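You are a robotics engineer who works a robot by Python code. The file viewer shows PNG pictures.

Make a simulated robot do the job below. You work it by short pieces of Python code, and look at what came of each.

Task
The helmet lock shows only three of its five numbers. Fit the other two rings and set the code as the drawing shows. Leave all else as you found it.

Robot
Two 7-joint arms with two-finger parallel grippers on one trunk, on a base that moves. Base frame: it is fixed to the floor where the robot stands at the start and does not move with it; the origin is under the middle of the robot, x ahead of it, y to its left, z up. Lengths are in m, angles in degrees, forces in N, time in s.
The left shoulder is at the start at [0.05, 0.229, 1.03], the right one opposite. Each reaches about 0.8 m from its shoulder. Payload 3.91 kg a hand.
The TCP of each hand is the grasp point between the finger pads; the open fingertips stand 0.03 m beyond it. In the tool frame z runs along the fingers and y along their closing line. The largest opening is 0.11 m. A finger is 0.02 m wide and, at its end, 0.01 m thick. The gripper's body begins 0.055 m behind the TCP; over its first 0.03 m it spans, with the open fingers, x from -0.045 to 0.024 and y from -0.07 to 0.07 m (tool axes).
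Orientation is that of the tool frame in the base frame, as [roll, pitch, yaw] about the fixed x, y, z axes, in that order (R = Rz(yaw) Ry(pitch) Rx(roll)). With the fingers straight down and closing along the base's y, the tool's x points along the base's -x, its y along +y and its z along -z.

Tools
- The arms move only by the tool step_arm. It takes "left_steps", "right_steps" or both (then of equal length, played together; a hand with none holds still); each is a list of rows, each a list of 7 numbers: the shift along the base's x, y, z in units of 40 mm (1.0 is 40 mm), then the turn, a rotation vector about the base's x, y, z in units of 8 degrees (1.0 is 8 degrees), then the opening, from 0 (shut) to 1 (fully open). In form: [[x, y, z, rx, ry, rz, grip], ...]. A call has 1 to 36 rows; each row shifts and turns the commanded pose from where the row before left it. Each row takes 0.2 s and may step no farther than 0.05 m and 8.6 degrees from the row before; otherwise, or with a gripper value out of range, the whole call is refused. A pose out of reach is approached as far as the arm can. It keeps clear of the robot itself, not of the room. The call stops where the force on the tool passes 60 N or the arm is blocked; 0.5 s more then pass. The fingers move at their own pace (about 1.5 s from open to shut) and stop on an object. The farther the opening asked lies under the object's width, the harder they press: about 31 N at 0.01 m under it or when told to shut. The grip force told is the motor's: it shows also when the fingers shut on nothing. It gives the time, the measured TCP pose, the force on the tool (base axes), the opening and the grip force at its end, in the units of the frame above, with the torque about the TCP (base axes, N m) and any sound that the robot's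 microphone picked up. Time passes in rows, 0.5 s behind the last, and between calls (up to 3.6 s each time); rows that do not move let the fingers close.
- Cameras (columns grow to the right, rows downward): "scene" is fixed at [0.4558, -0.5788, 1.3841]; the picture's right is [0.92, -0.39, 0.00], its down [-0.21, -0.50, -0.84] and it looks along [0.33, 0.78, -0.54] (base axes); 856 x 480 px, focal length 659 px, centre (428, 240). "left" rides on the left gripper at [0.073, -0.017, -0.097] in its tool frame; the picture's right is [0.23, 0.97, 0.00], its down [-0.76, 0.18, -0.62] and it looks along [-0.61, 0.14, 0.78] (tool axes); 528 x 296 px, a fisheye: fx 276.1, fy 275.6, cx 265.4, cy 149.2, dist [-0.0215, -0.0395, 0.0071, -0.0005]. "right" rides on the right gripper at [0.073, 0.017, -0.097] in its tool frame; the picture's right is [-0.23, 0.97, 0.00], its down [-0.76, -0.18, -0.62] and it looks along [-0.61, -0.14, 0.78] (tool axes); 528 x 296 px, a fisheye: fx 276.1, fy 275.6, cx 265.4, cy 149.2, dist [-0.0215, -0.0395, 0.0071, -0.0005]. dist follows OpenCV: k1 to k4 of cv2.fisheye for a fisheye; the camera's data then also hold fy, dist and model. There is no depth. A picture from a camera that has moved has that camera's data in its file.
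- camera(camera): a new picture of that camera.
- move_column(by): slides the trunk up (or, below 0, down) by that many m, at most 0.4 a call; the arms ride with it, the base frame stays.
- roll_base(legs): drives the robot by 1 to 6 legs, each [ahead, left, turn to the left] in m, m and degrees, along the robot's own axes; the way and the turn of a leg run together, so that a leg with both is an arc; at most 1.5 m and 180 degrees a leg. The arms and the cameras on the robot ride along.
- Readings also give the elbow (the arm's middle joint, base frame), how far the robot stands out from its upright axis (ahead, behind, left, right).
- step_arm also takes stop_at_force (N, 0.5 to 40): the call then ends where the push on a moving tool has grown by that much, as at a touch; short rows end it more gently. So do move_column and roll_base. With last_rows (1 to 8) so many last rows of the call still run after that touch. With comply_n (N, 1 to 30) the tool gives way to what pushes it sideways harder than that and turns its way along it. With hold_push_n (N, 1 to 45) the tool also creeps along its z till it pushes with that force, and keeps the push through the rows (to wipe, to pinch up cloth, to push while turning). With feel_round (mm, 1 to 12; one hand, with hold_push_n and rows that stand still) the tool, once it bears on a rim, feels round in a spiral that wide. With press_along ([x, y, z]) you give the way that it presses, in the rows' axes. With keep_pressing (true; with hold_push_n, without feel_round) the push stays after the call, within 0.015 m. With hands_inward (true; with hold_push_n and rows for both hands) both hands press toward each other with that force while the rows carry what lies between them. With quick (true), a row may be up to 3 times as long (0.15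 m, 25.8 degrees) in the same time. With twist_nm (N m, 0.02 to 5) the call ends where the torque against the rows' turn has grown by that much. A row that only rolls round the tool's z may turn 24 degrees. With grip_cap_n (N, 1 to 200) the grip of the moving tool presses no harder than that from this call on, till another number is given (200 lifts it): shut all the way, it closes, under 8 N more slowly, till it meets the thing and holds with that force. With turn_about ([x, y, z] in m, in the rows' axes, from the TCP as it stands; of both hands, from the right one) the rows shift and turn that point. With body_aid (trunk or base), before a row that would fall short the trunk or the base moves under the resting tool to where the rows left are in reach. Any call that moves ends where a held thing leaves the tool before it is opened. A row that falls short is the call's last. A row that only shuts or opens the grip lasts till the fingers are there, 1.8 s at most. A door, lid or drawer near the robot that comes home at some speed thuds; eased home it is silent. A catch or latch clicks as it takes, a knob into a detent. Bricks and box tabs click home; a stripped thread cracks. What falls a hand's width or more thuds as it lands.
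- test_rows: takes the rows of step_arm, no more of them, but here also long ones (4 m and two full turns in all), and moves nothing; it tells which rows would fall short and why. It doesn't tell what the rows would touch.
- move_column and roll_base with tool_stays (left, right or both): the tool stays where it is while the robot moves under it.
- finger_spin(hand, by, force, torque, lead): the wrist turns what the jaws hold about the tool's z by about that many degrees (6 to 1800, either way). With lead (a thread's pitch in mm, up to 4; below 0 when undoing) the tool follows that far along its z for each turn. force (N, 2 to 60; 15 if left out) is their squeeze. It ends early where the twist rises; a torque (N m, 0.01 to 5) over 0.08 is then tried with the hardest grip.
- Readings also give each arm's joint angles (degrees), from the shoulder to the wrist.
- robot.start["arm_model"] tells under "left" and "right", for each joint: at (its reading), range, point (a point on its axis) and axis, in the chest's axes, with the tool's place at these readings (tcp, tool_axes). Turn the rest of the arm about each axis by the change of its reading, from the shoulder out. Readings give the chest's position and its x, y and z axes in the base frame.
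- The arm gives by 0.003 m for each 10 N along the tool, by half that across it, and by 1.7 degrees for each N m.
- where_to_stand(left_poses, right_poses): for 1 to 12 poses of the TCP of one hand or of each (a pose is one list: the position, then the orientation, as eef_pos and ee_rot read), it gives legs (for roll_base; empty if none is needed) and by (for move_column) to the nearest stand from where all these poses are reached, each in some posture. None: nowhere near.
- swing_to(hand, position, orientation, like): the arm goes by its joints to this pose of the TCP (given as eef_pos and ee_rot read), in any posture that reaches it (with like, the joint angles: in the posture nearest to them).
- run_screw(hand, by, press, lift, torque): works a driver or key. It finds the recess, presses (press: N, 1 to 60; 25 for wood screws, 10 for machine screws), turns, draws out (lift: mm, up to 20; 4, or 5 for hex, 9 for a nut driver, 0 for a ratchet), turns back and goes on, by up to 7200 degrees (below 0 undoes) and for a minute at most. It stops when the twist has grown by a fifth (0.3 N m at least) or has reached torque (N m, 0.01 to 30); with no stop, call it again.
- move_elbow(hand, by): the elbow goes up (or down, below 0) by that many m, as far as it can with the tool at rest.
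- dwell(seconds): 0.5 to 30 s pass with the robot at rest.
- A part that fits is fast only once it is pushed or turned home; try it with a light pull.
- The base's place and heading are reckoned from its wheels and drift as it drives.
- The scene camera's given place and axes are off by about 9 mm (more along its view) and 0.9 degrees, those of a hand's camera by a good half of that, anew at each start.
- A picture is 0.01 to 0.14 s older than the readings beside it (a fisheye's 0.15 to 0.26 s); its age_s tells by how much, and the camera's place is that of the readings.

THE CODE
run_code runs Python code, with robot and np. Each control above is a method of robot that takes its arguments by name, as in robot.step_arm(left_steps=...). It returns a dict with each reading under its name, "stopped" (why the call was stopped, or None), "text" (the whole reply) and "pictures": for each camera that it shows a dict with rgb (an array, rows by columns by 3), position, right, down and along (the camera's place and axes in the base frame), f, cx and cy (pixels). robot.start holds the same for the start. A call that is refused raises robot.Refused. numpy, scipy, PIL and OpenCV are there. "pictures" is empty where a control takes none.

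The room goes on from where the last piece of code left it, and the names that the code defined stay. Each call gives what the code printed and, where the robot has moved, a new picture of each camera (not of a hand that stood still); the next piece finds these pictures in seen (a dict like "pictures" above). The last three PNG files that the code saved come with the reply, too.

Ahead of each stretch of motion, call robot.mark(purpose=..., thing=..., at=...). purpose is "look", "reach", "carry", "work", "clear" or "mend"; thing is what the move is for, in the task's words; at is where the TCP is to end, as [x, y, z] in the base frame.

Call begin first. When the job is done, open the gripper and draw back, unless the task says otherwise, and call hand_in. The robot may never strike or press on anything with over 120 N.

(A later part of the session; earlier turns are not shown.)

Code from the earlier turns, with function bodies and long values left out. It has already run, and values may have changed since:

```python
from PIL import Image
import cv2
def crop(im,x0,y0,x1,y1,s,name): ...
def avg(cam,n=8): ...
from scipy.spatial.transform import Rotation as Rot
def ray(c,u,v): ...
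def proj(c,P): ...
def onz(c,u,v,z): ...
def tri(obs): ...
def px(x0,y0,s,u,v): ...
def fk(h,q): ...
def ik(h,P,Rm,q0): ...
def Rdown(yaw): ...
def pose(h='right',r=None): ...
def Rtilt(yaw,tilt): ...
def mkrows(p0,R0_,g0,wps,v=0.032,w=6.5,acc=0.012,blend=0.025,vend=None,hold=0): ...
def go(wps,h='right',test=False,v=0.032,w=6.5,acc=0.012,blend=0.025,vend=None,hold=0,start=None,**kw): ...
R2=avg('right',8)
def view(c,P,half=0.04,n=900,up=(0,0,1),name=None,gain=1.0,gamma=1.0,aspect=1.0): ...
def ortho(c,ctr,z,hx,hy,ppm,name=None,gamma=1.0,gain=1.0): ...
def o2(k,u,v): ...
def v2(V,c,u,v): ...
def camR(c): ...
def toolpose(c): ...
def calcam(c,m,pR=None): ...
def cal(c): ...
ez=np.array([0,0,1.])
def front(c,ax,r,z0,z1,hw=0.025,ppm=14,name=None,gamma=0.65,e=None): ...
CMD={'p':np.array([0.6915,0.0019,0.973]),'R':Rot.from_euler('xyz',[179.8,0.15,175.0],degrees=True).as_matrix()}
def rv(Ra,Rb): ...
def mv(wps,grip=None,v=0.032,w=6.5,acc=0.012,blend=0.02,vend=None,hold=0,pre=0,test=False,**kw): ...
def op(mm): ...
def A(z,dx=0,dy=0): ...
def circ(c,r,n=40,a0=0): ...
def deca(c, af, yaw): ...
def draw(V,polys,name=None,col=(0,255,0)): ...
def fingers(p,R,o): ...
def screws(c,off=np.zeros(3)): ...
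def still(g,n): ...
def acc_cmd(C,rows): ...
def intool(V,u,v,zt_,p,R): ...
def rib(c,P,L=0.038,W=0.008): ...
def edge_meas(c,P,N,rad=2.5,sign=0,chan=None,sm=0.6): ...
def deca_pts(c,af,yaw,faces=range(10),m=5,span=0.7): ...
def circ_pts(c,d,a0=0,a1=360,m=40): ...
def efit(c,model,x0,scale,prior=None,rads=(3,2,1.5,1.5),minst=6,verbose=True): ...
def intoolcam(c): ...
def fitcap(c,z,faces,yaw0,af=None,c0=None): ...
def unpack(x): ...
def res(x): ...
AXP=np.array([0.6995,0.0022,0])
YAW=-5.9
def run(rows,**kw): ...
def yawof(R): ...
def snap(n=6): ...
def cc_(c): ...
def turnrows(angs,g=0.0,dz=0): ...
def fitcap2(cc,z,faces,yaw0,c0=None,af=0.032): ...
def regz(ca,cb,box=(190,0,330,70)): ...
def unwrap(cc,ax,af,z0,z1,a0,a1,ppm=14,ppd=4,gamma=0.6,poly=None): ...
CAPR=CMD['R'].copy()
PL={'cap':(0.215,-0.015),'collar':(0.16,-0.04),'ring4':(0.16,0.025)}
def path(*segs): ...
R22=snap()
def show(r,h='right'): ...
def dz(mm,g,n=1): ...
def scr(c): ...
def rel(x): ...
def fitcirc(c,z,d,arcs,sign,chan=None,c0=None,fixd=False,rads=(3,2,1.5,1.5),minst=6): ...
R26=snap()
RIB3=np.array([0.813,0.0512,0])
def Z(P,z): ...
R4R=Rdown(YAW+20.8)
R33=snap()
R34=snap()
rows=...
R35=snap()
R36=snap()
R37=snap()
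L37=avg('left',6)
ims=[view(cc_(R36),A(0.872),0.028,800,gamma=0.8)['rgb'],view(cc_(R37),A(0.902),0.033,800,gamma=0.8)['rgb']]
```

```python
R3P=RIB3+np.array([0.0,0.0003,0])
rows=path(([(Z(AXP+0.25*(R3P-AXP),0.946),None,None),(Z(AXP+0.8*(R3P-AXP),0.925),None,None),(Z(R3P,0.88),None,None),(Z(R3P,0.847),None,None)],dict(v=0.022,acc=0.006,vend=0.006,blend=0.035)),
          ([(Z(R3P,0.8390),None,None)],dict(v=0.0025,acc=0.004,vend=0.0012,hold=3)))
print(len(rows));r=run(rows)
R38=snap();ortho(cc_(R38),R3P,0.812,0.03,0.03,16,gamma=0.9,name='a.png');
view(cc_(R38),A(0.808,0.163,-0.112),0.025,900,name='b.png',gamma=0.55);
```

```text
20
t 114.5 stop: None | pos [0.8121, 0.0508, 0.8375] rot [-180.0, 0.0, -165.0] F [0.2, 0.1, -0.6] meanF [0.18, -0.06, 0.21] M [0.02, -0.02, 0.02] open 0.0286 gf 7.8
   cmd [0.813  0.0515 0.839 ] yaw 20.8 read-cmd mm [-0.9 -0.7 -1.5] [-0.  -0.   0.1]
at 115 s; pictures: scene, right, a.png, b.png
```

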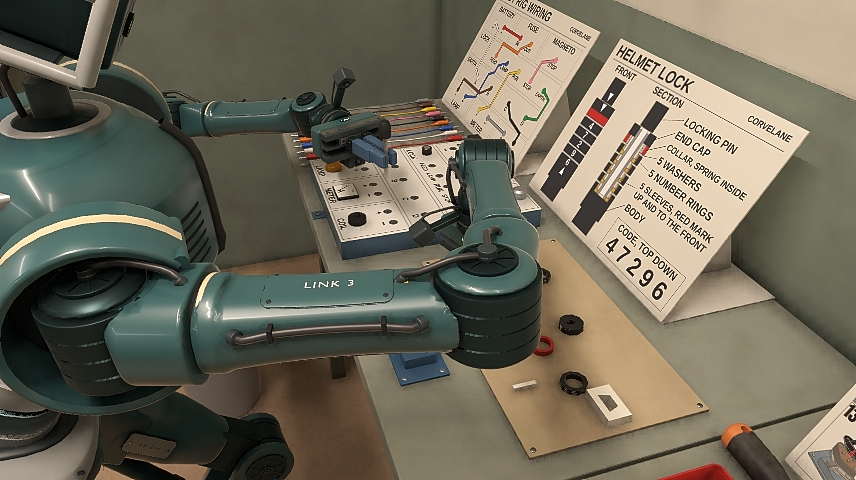

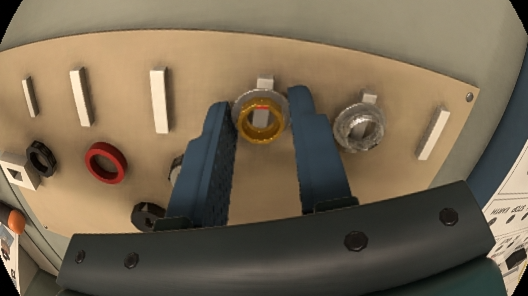

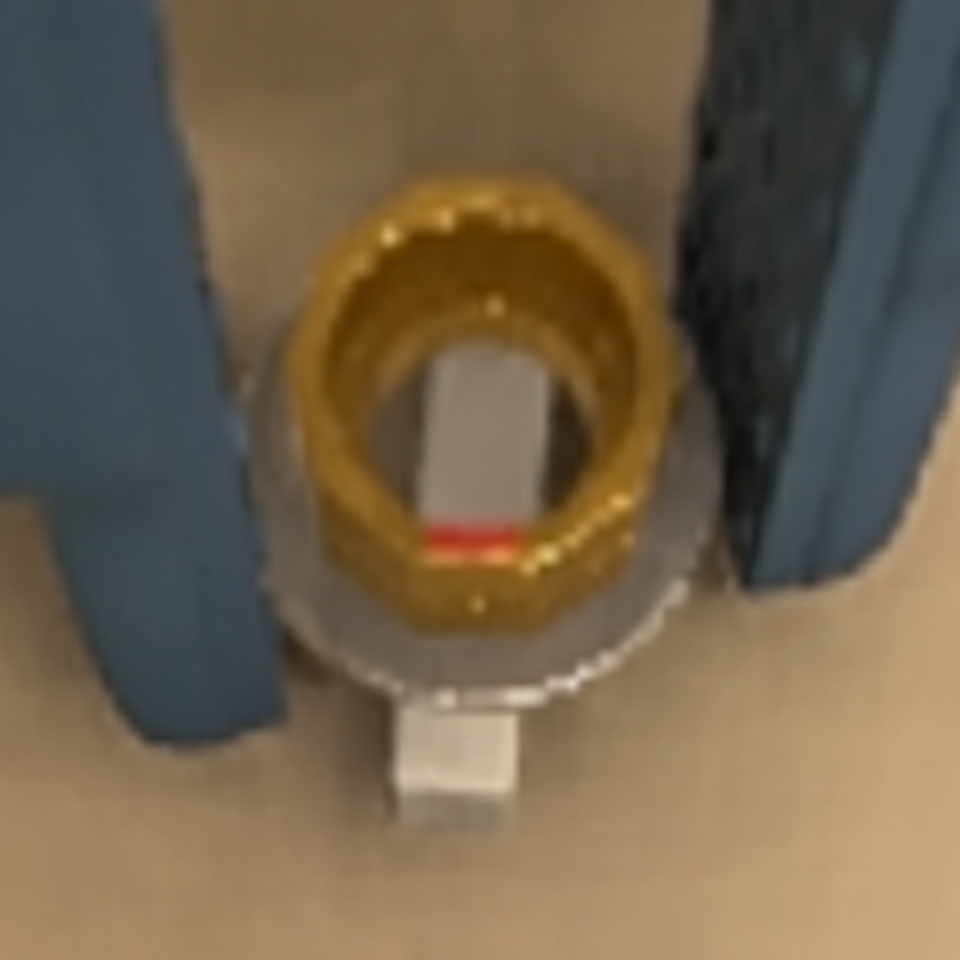

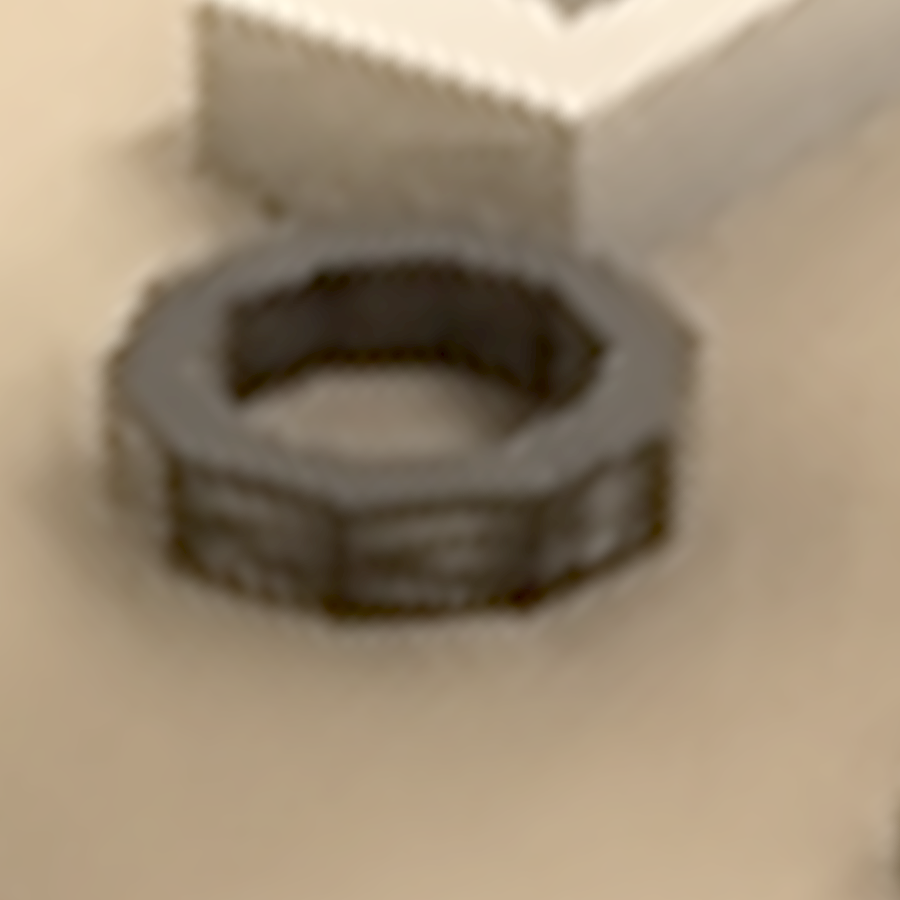

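```python
def vis_faces(c,ctr,yaw,back=True,lim=0.15):
    d=c['position']-np.asarray(ctr);d[2]=0;d/=np.linalg.norm(d)
    out=[]
    for k in range(10):
        a=np.radians(yaw+36*k);s=np.cos(a)*d[0]+np.sin(a)*d[1]
        if (s<-lim if back else s>lim): out.append(k)
    return out
def fitring(c,c0,yaw0,ztop,h=0.0084,af=0.032,afi=0.0222,skip=(),rads=(3,2,1.5,1.5),bottom=True,inner=True):
    B=[k for k in vis_faces(c,np.r_[c0[:2],ztop],yaw0) if k not in skip];F=[k for k in vis_faces(c,np.r_[c0[:2],ztop],yaw0,False,0.3) if k not in skip]
    def model(x):
        M=[(*deca_pts([x[0],x[1],ztop],af,x[2],B),1,None)]
        if bottom: M.append((*deca_pts([x[0],x[1],ztop-h],af,x[2],F),1,None))
        return M
    return efit(c,model,[c0[0],c0[1],yaw0],[1e-3,1e-3,1],prior=[.01,.01,20],rads=rads)
R22['cmd']=(A(0.8356,*PL['cap']),CAPR)
ZR=0.803+0.0084
ims=[]
for c,P in ((R26,A(ZR,0.163,-0.112)),(R22,A(ZR,0.163,-0.112)),(R26,A(ZR,0.219,0.104))):
    ims.append(ortho(cc_(c),P,ZR,0.026,0.026,10,gamma=0.6)['rgb'])
Image.fromarray(np.hstack(ims)).save('a.png');print(A(ZR,0.163,-0.112),A(ZR,0.219,0.104))
```

```text
[ 0.8501 -0.126   0.8114] [0.928  0.0831 0.8114]
at 115 s; pictures: a.png
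```

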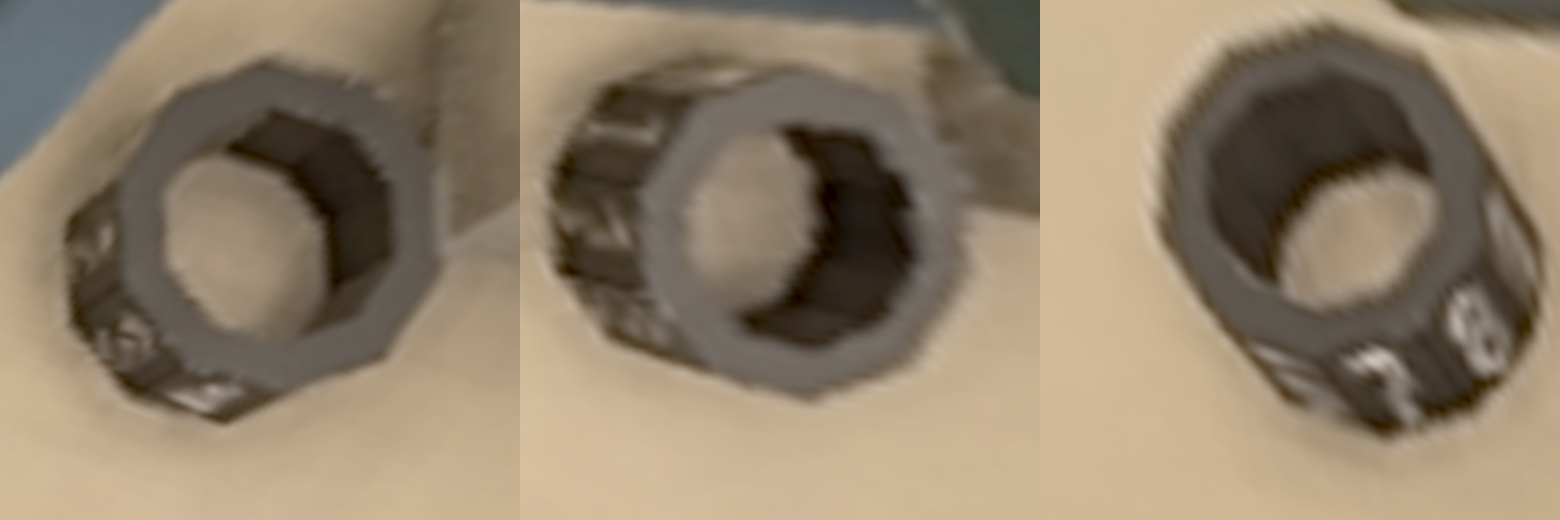

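```python
xB=fitring(cc_(R26),[0.8485,-0.128],92-72,ZR,skip=(7,));print('B',xB)
xB2=fitring(cc_(R22),[0.8485,-0.128],92-72,ZR,skip=(7,8));print('B',xB2)
xA=fitring(cc_(R26),[0.9355,0.083],185-180,ZR);print('A',xA)
def faces(c,x,ztop,az,h=0.0084,af=0.032,ppm=18,gamma=0.6):
    out=[]
    for a in az:
        e=-np.array([np.cos(np.radians(a)),np.sin(np.radians(a)),0]);f=np.array([-e[1],e[0],0])
        Zs=ztop+0.001-(np.arange(int((h+.002)*1000*ppm))+.5)/ppm/1000;Y=0.0055-(np.arange(11*ppm)+.5)/ppm/1000
        YY,ZZ=np.meshgrid(Y,Zs);Q=np.array([x[0],x[1],0])-af/2*e+YY[...,None]*f+ZZ[...,None]*ez
        uv=proj(c,Q).astype(np.float32);im=cv2.remap(c['rgb'],uv[...,0],uv[...,1],cv2.INTER_CUBIC)
        im=np.ascontiguousarray((255*(im/255.)**gamma).astype(np.uint8));cv2.putText(im,'%d'%round(a),(2,14),0,0.5,(0,255,0),1);out.append(im)
    return np.hstack(out)
a=faces(cc_(R22),xB2,ZR,xB2[2]+36*np.arange(0,5));b=faces(cc_(R26),xB,ZR,xB[2]+36*np.arange(1,6));c_=faces(cc_(R26),xA,ZR,xA[2]+36*np.arange(3,8))
d_=faces(cal(R2),[0.7003,0.0016],0.8742,YAW+180+36*np.arange(-2,3))
Image.fromarray(np.vstack([a,b,c_,d_])).save('a.png')
ims=[]
for c,x in ((R26,xB),(R22,xB2),(R26,xA)):
    o=ortho(cc_(c),x,ZR,0.026,0.026,10,gamma=0.6);ims.append(draw(o,[deca([x[0],x[1],ZR],0.032,x[2]),deca([x[0],x[1],ZR],0.0222,x[2])]))
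Image.fromarray(np.hstack(ims)).save('b.png')
```

```text
used 13 / 40 med|r| 0.2
B [ 0.8482 -0.1286 20.4737]
  used 30 / 30 med|r| 0.13
B [ 0.8527 -0.1288 21.5028]
  used 45 / 45 med|r| 0.2
A [ 0.9355  0.0814 14.6314]
at 115 s; pictures: a.png, b.png
```

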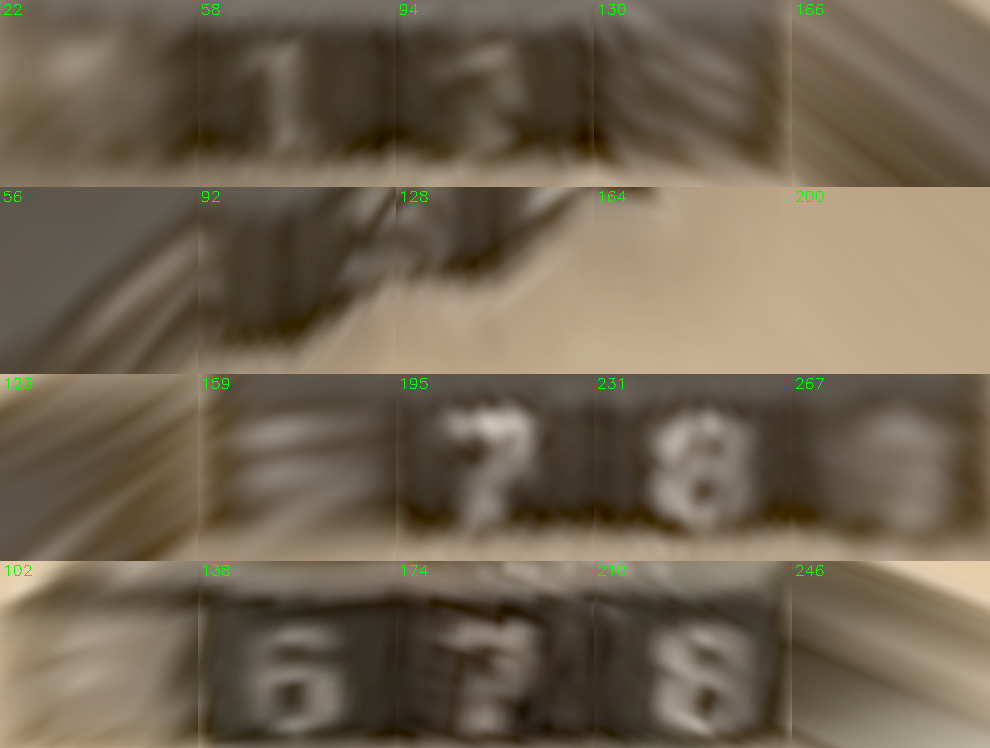

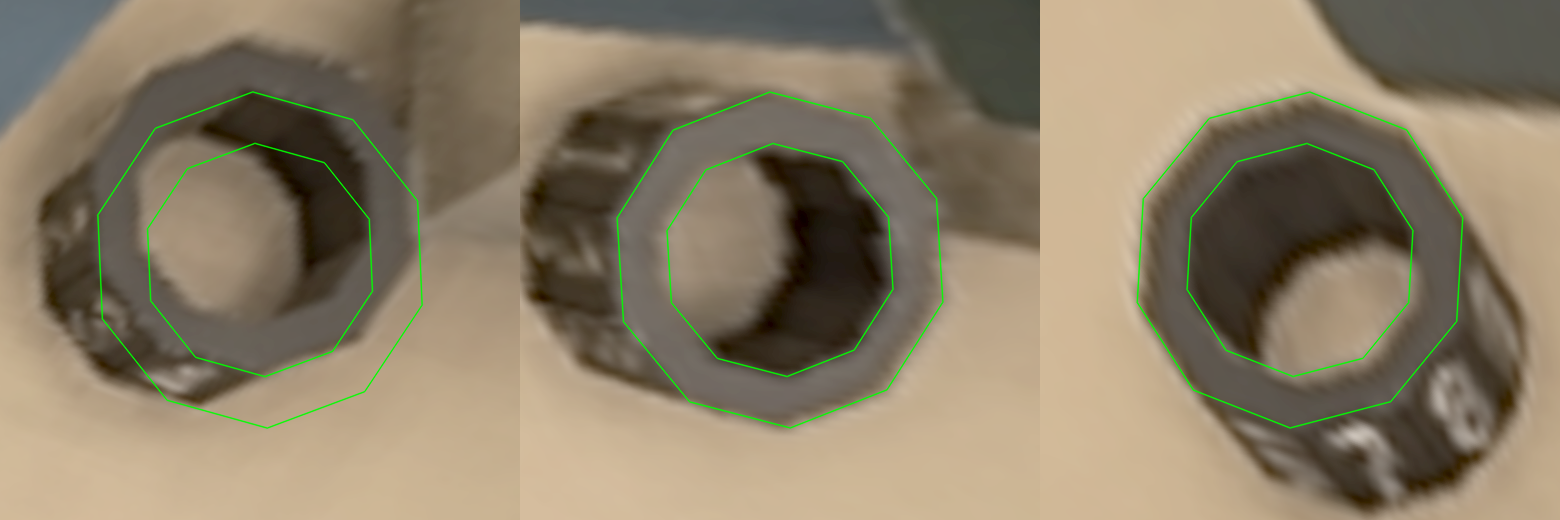

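```python
xB=fitring(cc_(R26),[0.853,-0.127],21,ZR,skip=(7,));print('B',xB)
W3GRAB=Z(R3P,0.8387)
PB=np.array([(xB[0]+xB2[0])/2,(xB[1]+xB2[1])/2,0]);RB=Rdown((xB[2]+xB2[2])/2+72-162)
robot.mark(purpose='reach',thing='loose number ring',at=list(Z(PB,0.835)))
rows=path(dz(-0.4,0.0)+still(op(37),3),
          ([(Z(R3P,0.866),None,None)],dict(v=0.012,acc=0.006,vend=0.03)),
          ([(Z(R3P,0.89),None,None),(Z(PB,0.895)+[-0.005,0.03,0],RB,op(42)),(Z(PB,0.875),None,None),(Z(PB,0.853),None,None)],dict(vend=0.008,blend=0.03,acc=0.016,w=8)),
          ([(Z(PB,0.846),None,None)],dict(v=0.006,acc=0.012,vend=0.003,hold=2)))
print(len(rows));r=run(rows)
R39=snap(8);x=fitring(cc_(R39),PB,21,ZR,skip=(0,5,7));print(x)
o=ortho(cc_(R39),x,ZR,0.03,0.03,14,gamma=0.6);draw(o,[deca([x[0],x[1],ZR],0.032,x[2]),deca([x[0],x[1],ZR],0.0222,x[2])],'b.png')
Image.fromarray(np.vstack([faces(cc_(R39),x,ZR,x[2]+36*np.arange(0,5)),faces(cc_(R26),xB,ZR,xB[2]+36*np.arange(1,6))])).save('a.png')
```

```text
used 33 / 40 med|r| 0.1
B [ 0.8538 -0.1283 21.098 ]
28
t 120.4 stop: None | pos [0.8514, -0.1286, 0.8441] rot [180.0, 0.0, 111.3] F [0.0, 0.4, 0.3] meanF [0.39, -0.02, -0.16] M [0.02, -0.05, 0.0] open 0.0423 gf 0.1
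   cmd [ 0.8533 -0.1285  0.846 ] yaw -62.8 read-cmd mm [-1.9 -0.1 -1.9] [ 0.  0. -0.]
numpy/_core/fromnumeric.py:3860: RuntimeWarning: Mean of empty slice.
  return _methods._mean(a, axis=axis, dtype=dtype,
numpy/_core/_methods.py:144: RuntimeWarning: invalid value encountered in scalar divide
  ret = ret.dtype.type(ret / rcount)
  used 0 / 35 med|r| nan
[ 0.8533 -0.1285 21.    ]
at 120 s; pictures: scene, right, b.png, a.png
```

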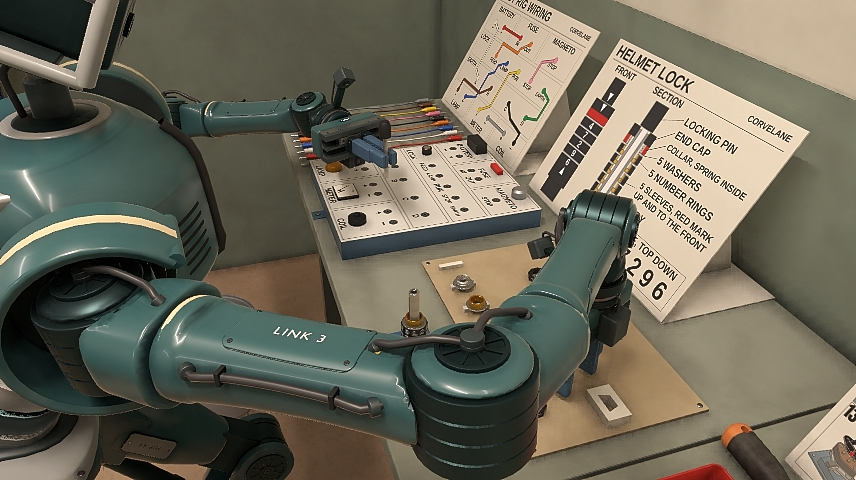

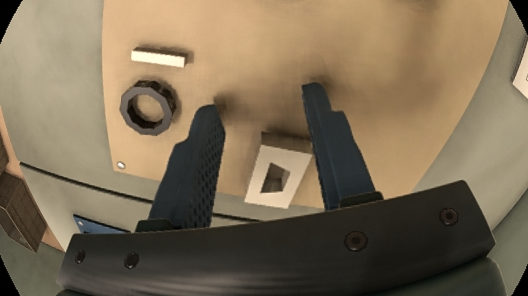

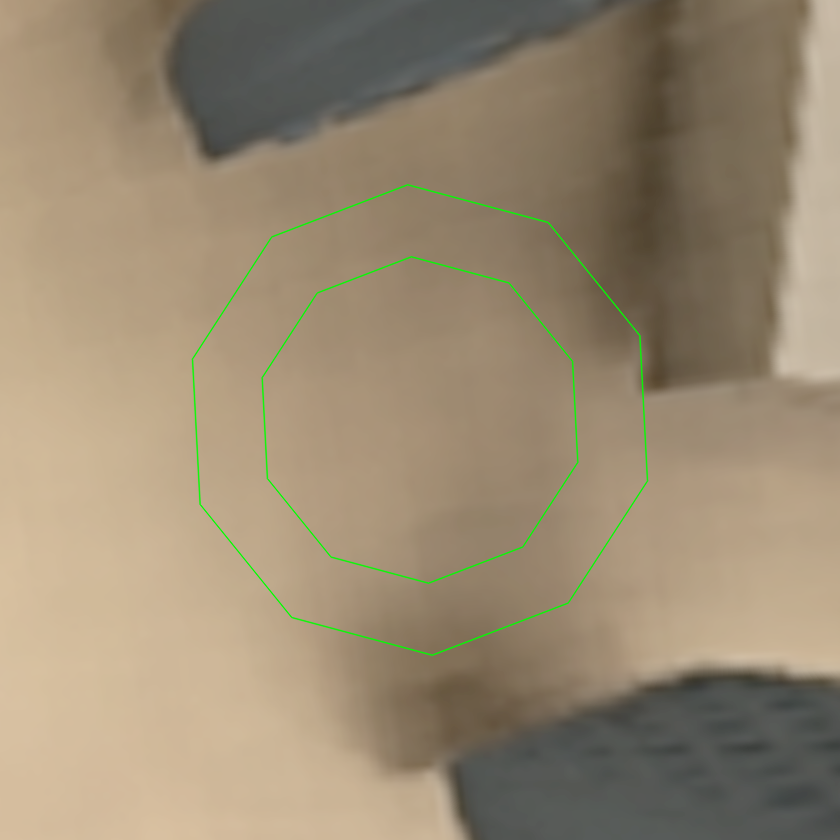

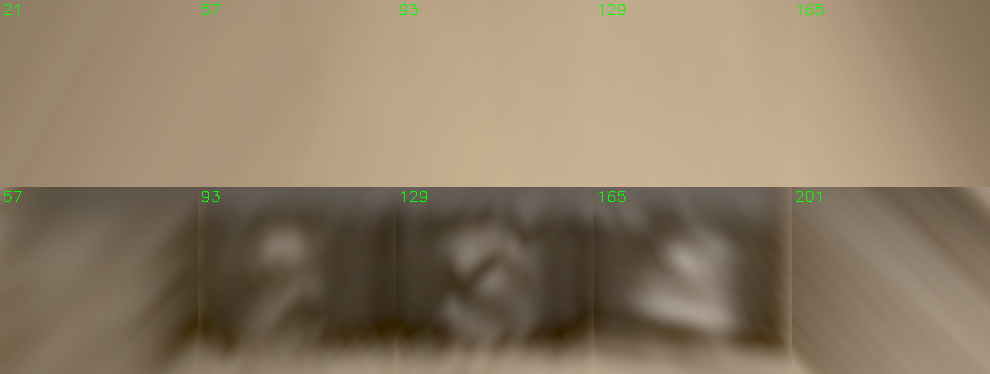

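```python
R39=snap(8);L39=avg('left',6);S39=avg('scene',4)
c=cc_(R39);P0=onz(c,147,112,ZR);print(P0)
ortho(c,P0,ZR,0.03,0.03,14,gamma=0.6,name='a.png')
crop(L39['rgb'],130,30,360,200,5,'b.png');crop(S39['rgb'],380,240,680,470,4,'c.png')
p=Z(R3P,0.839);R=Rdown(YAW+20.8)
for w_ in rows:
    p=p+0.04*np.array(w_[:3]);R=Rot.from_rotvec(np.radians(8*np.array(w_[3:6]))).as_matrix()@R;print(p,round(yawof(R)),end=' | ')
```

```text
[ 0.7897 -0.1395  0.8114]
[0.813  0.0515 0.8386] 15 | [0.813  0.0515 0.8386] 15 | [0.813  0.0515 0.8386] 15 | [0.813  0.0515 0.8386] 15 | [0.813  0.0515 0.8416] 15 | [0.813  0.0515 0.8489] 15 | [0.813  0.0515 0.8574] 15 | [0.813  0.0515 0.866 ] 15 | [0.813  0.0515 0.8764] 15 | [0.8151 0.0428 0.8899] 10 | [0.8182 0.0294 0.8907] 3 | [0.8213 0.0161 0.8912] -5 | [0.8245 0.0027 0.8916] -12 | [ 0.8276 -0.0106  0.8921] -20 | [ 0.8307 -0.0239  0.8925] -27 | [ 0.8339 -0.0373  0.893 ] -35 | [ 0.837  -0.0506  0.8934] -42 | [ 0.8401 -0.064   0.8938] -49 | [ 0.8433 -0.0773  0.8943] -57 | [ 0.8466 -0.0914  0.8942] -64 | [ 0.8508 -0.1138  0.8848] -69 | [ 0.8531 -0.1274  0.8707] -69 | [ 0.8533 -0.1285  0.8582] -69 | [ 0.8533 -0.1285  0.853 ] -69 | [ 0.8533 -0.1285  0.848 ] -69 | [ 0.8533 -0.1285  0.846 ] -69 | [ 0.8533 -0.1285  0.846 ] -69 | [ 0.8533 -0.1285  0.846 ] -69 |
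at 120 s; pictures: a.png, b.png, c.png
```

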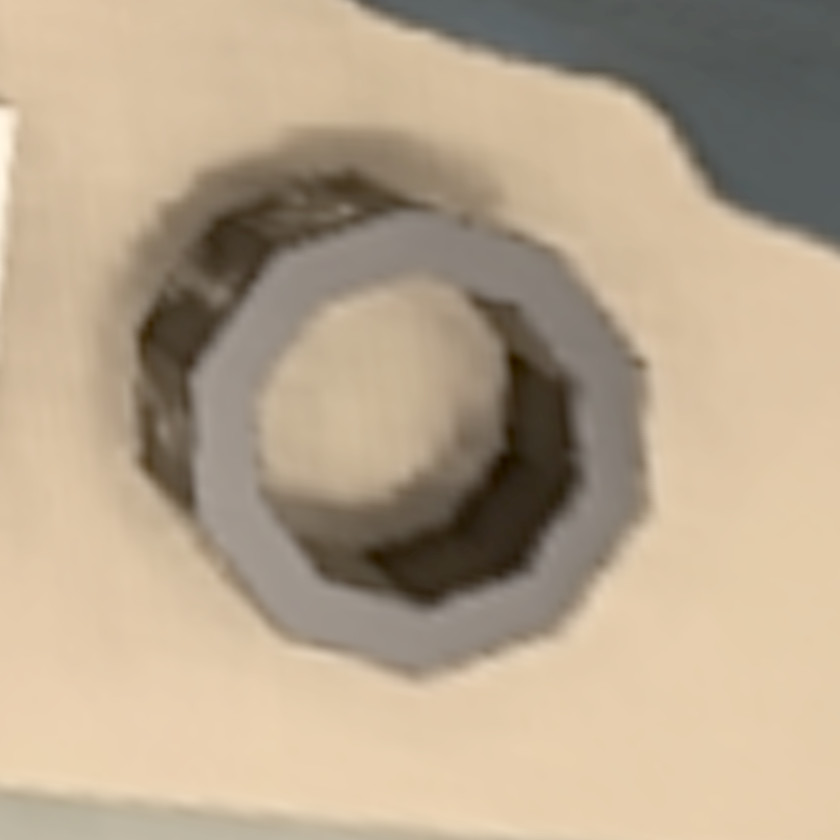

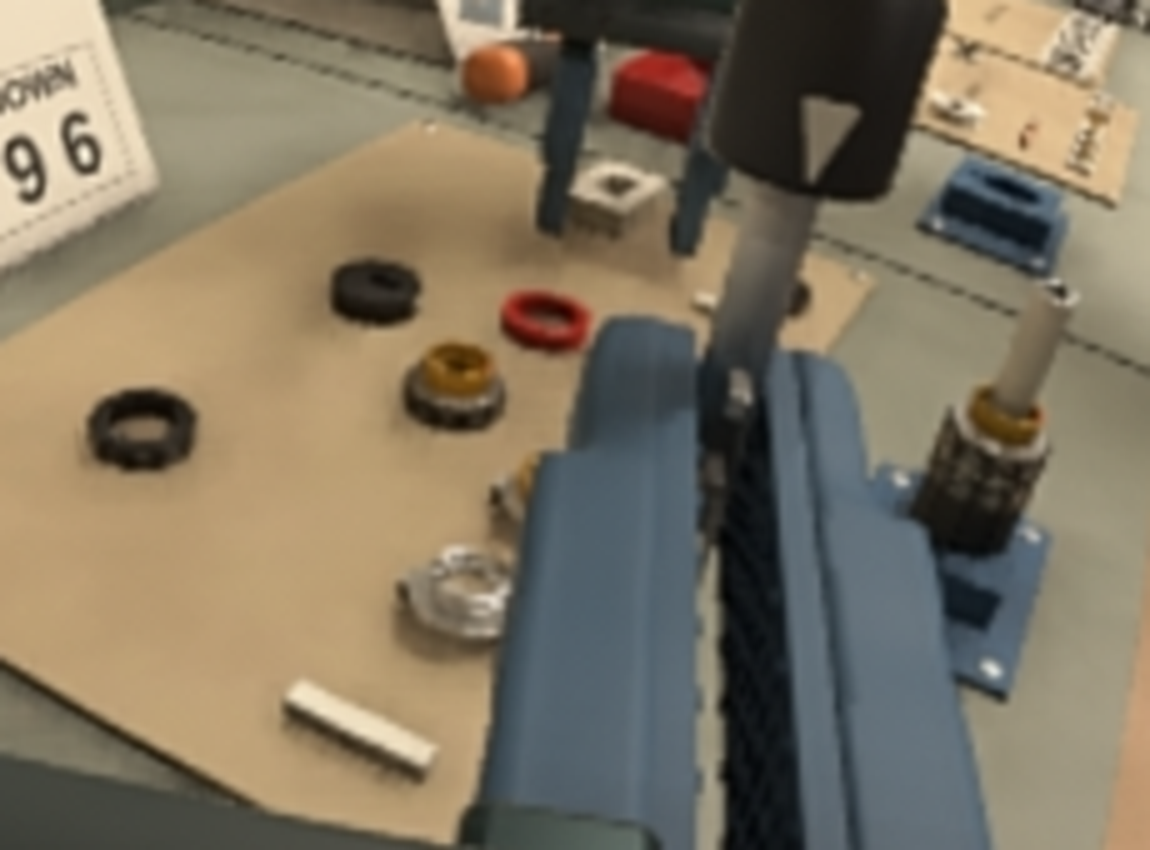

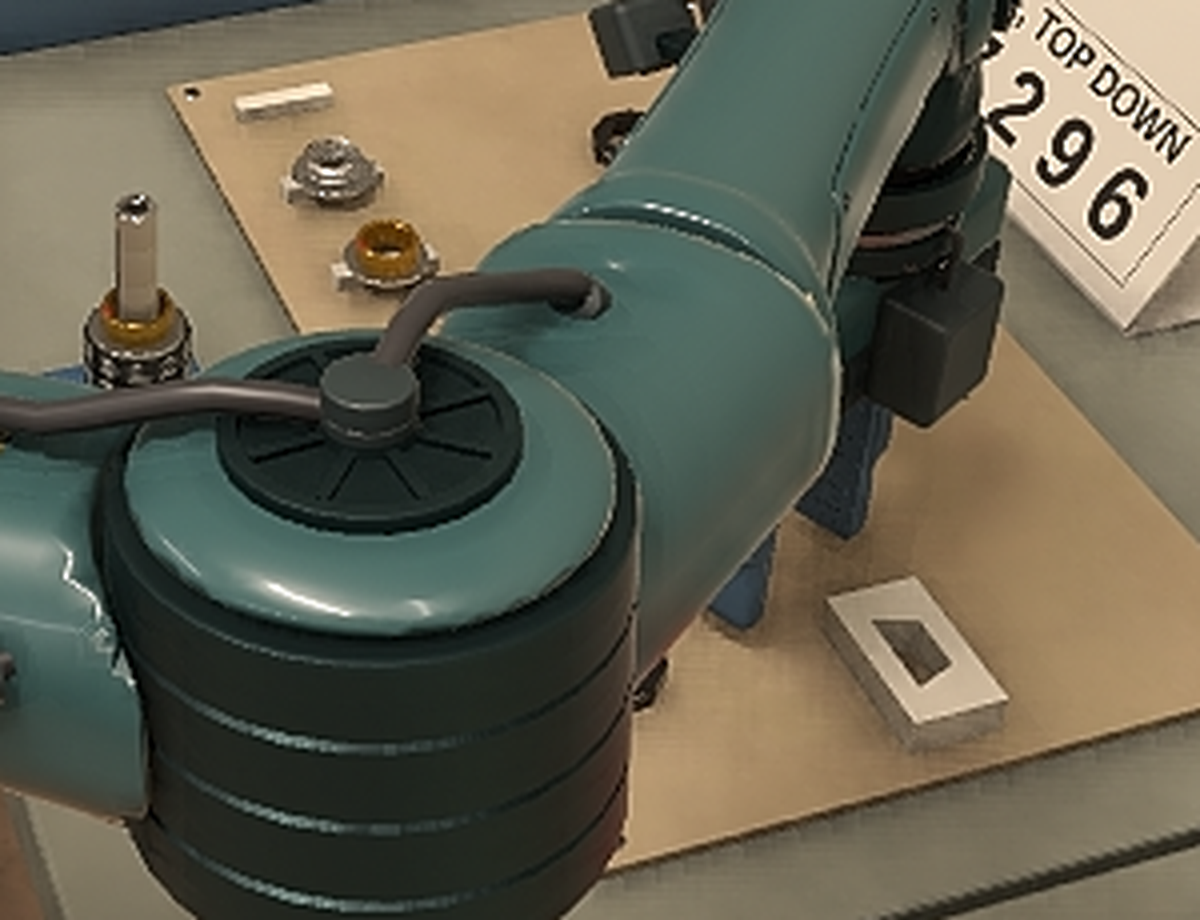

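```python
c=cc_(R39);x=fitring(c,P0,21,ZR);print(x)
o=ortho(c,x,ZR,0.03,0.03,14,gamma=0.6);draw(o,[deca([x[0],x[1],ZR],0.032,x[2]),deca([x[0],x[1],ZR],0.0222,x[2])],'b.png')
Image.fromarray(np.vstack([faces(c,x,ZR,x[2]+36*np.arange(-1,4)),faces(cc_(R22),xB2,ZR,xB2[2]+36*np.arange(-1,4))])).save('a.png')
view(c,Z(x,0.808),0.022,900,name='c.png',gamma=0.6);xB3=x
```

```text
used 41 / 45 med|r| 0.22
[ 0.788  -0.1396 18.9804]
at 120 s; pictures: b.png, a.png, c.png
```

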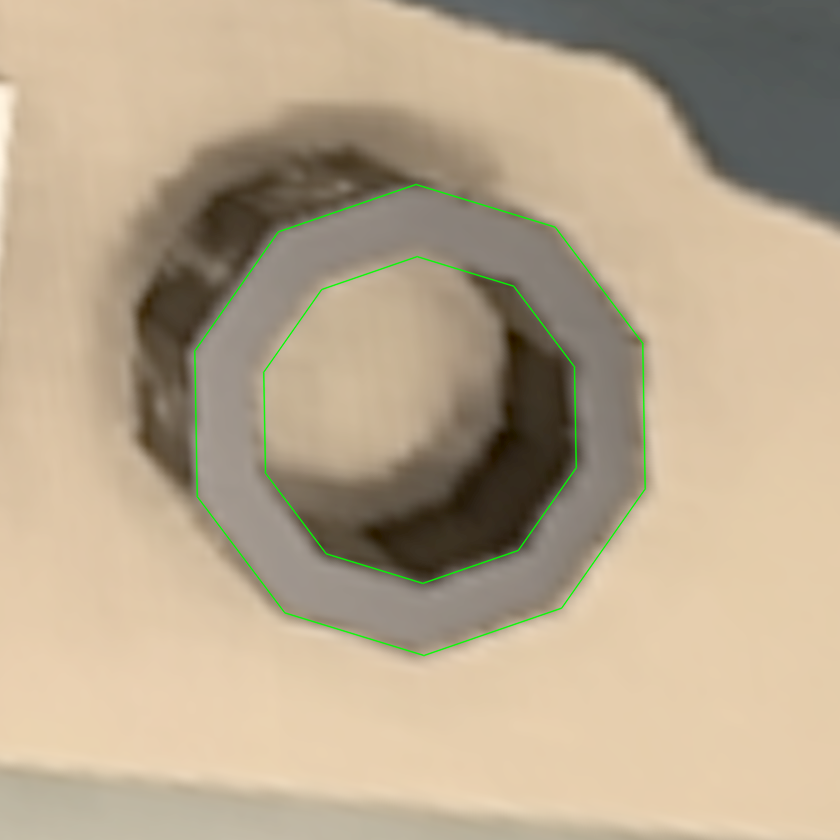

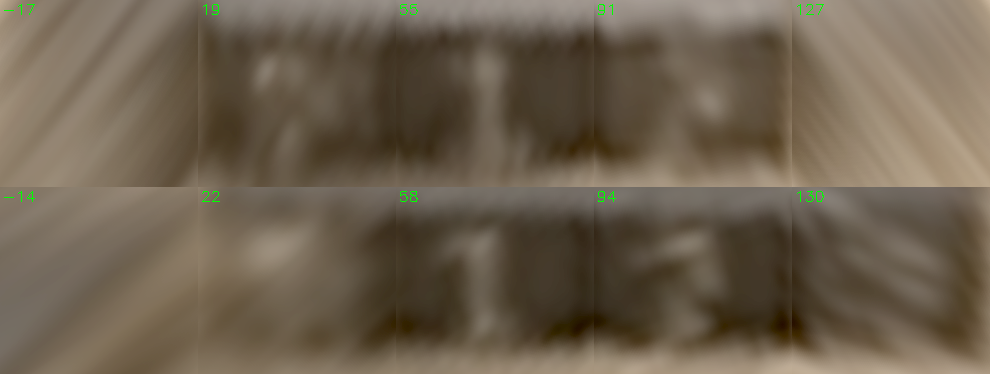

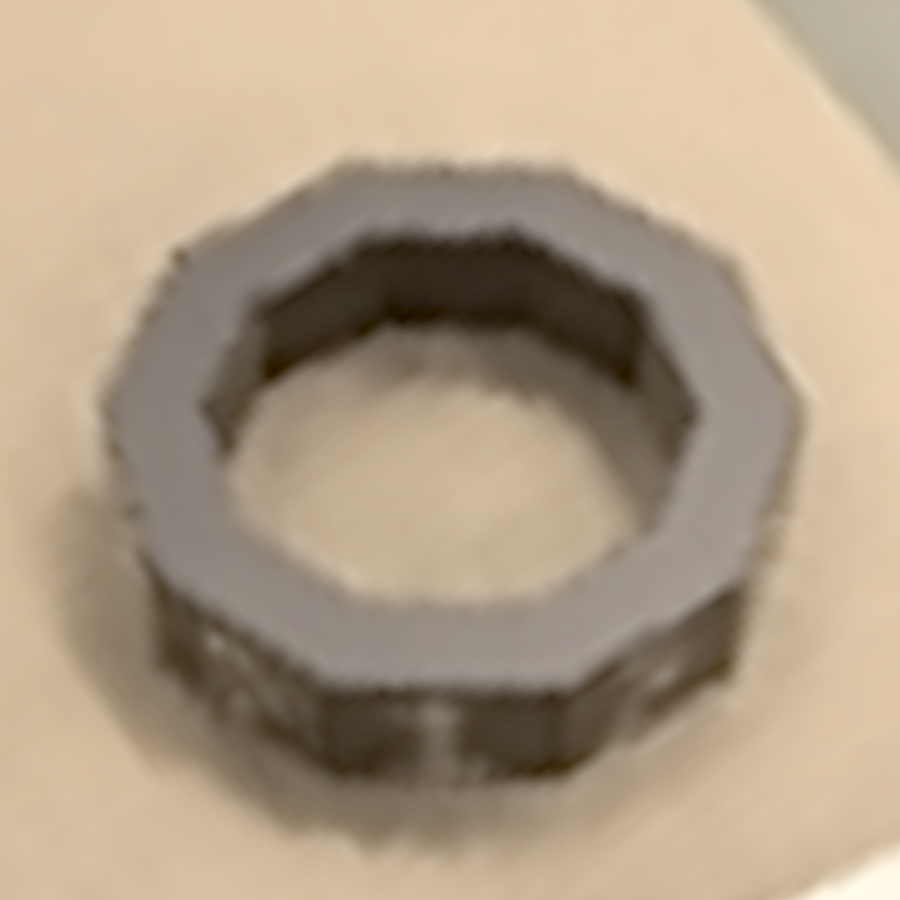

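```python
PB=np.array([xB3[0],xB3[1],0]);RB=Rdown(19.8+72-162);p0=CMD['p'].copy()
robot.mark(purpose='reach',thing='loose number ring',at=list(Z(PB,0.835)))
rows=path(([(Z(p0,0.864),None,None),(Z(PB,0.864),RB,None),(Z(PB,0.846),None,None)],dict(v=0.02,acc=0.008,vend=0.008,blend=0.012)),
          ([(Z(PB,0.835),None,None)],dict(v=0.004,acc=0.008,vend=0.002,hold=2)))
print(len(rows));r=run(rows)
R40=snap(8);c=cc_(R40);x=fitring(c,PB,20,ZR,skip=(0,5));print(x)
o=ortho(c,x,ZR,0.03,0.03,14,gamma=0.6);draw(o,[deca([x[0],x[1],ZR],0.032,x[2]),deca([x[0],x[1],ZR],0.0222,x[2])],'b.png')
Image.fromarray(np.vstack([faces(c,x,ZR,x[2]+36*np.arange(0,5))])).save('a.png')
```

```text
13
t 123.1 stop: None | pos [0.7878, -0.1395, 0.8343] rot [-180.0, 0.0, 109.7] F [0.4, 0.0, 3.9] meanF [-0.09, 0.21, 4.18] M [-0.02, 0.06, 0.02] open 0.0423 gf 0.0
   cmd [ 0.788  -0.1396  0.835 ] yaw -64.3 read-cmd mm [-0.2  0.1 -0.7] [-0.   0.  -0.1]
  used 34 / 40 med|r| 0.2
[ 0.7887 -0.1398 18.2016]
at 123 s; pictures: scene, right, left, b.png, a.png
```

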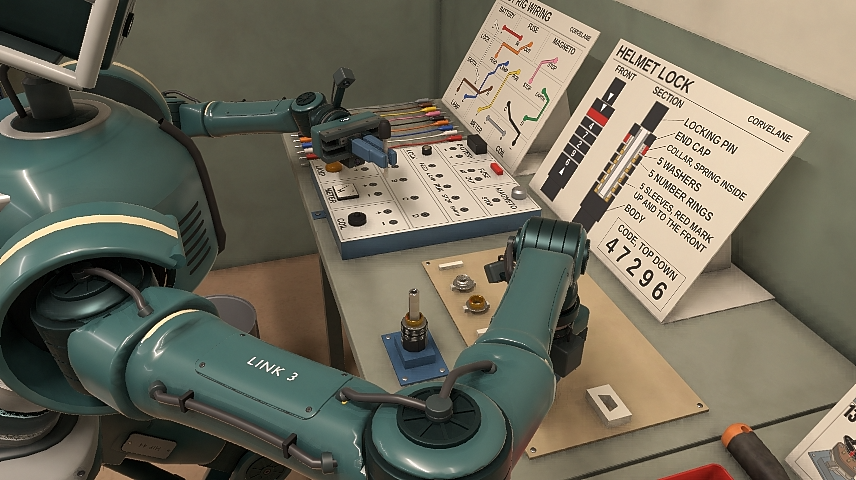

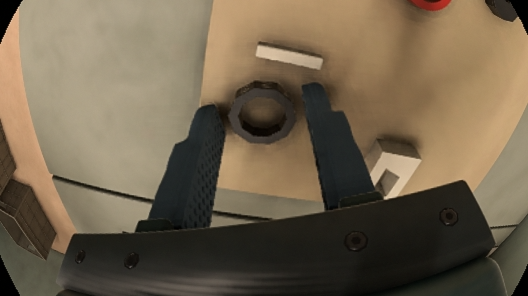

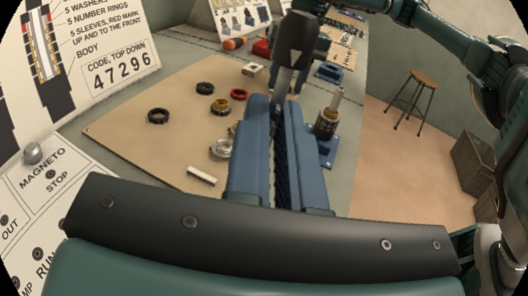

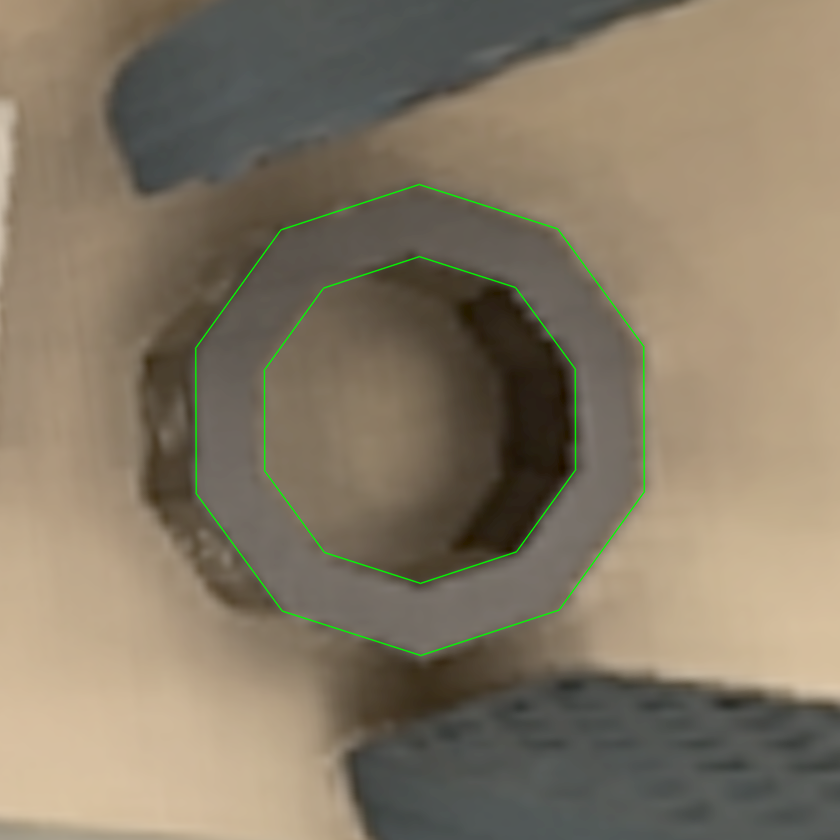

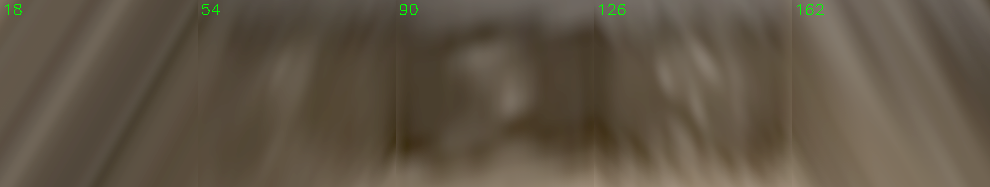

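```python
PB2=PB+np.array([0.0005,-0.0001,0]);RB=Rdown(18.6+72-162)
r=run(path(([(Z(PB2,0.8378),RB,None)],dict(v=0.003,acc=0.003,hold=3))))
R41=snap(4)
r=run(still(0.0,5),grip_cap_n=12)
R42=snap(8);c=cc_(R42);x=fitring(c,PB,19,ZR,skip=(0,5));print(x)
view(c,Z(PB,0.808),0.025,900,name='a.png',gamma=0.6);
```

```text
t 124.2 stop: None | pos [0.7872, -0.1393, 0.8376] rot [180.0, 0.0, 108.7] F [0.5, 0.2, 0.8] meanF [-0.05, -0.11, -0.51] M [0.01, 0.0, 0.0] open 0.0423 gf 0.1
   cmd [ 0.7885 -0.1397  0.8378] yaw -65.5 read-cmd mm [-1.3  0.4 -0.2] [ 0.  -0.   0.1]
t 126.0 stop: None | pos [0.7872, -0.1393, 0.8377] rot [180.0, 0.0, 108.7] F [-0.6, -0.9, -0.2] meanF [-0.07, -0.13, -0.16] M [-0.01, -0.02, 0.0] open 0.0319 gf 10.2
   cmd [ 0.7885 -0.1397  0.8378] yaw -65.5 read-cmd mm [-1.3  0.4 -0.1] [ 0.  -0.   0.1]
  used 37 / 40 med|r| 0.39
[ 0.789  -0.1408 20.7395]
at 126 s; pictures: scene, right, left, a.png
```

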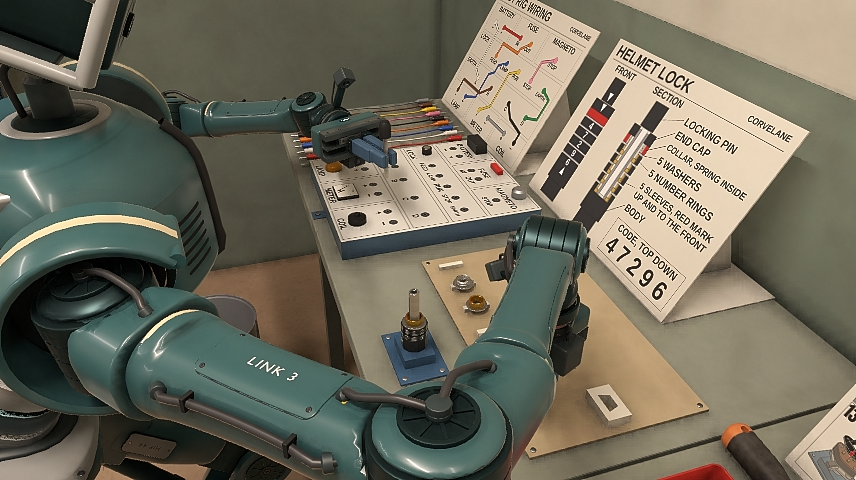

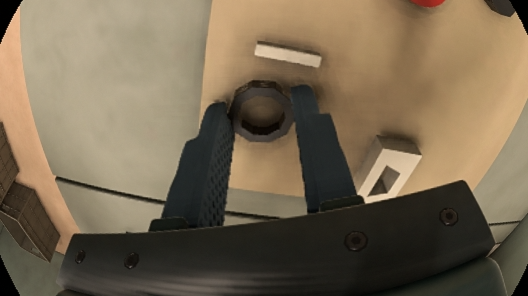

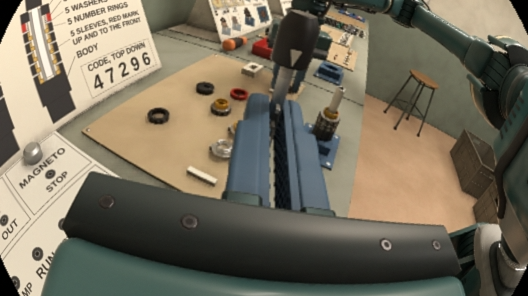

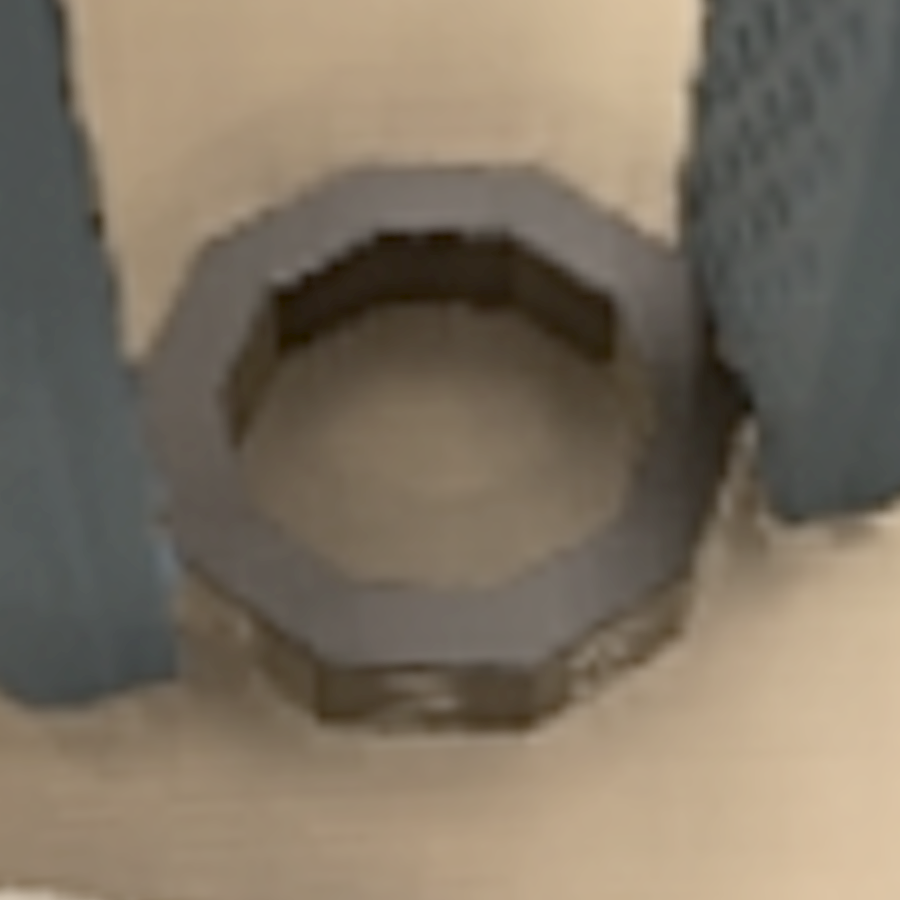

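```python
RF=Rdown(YAW+20.4)
robot.mark(purpose='carry',thing='number ring 2',at=list(A(0.890)))
rows=path(([(Z(PB2,0.87),None,None),(Z(PB2*0.75+AXP*0.25,0.925),Rdown(-50),None),(A(0.962),RF,None),(A(0.945),None,None)],dict(vend=0.008,blend=0.025,acc=0.008,w=8)),
          ([(A(0.901),None,None)],dict(v=0.008,acc=0.008,vend=0.003,hold=2)))
print(len(rows));r=run(rows)
R43=snap(8);R43['read']=pose();c=cc_(R43);scr(c)
view(c,A(0.875),0.028,1100,name='a.png',gamma=0.7);
```

```text
25
t 131.1 stop: None | pos [0.6984, 0.0025, 0.8994] rot [-179.8, -0.3, -165.8] F [-0.2, -0.4, 0.9] meanF [0.37, 0.12, -0.07] M [0.01, 0.03, 0.0] open 0.0319 gf 10.5
   cmd [0.6995 0.0022 0.901 ] yaw 20.4 read-cmd mm [-1.1  0.3 -1.6] [-0.27  0.24 -0.3 ]
screws {'br': [1.5, 0.1], 'fl': [0.8, 0.7], 'fr': [1.2, 0.0]} [1.16 0.29]
at 131 s; pictures: scene, right, a.png
```

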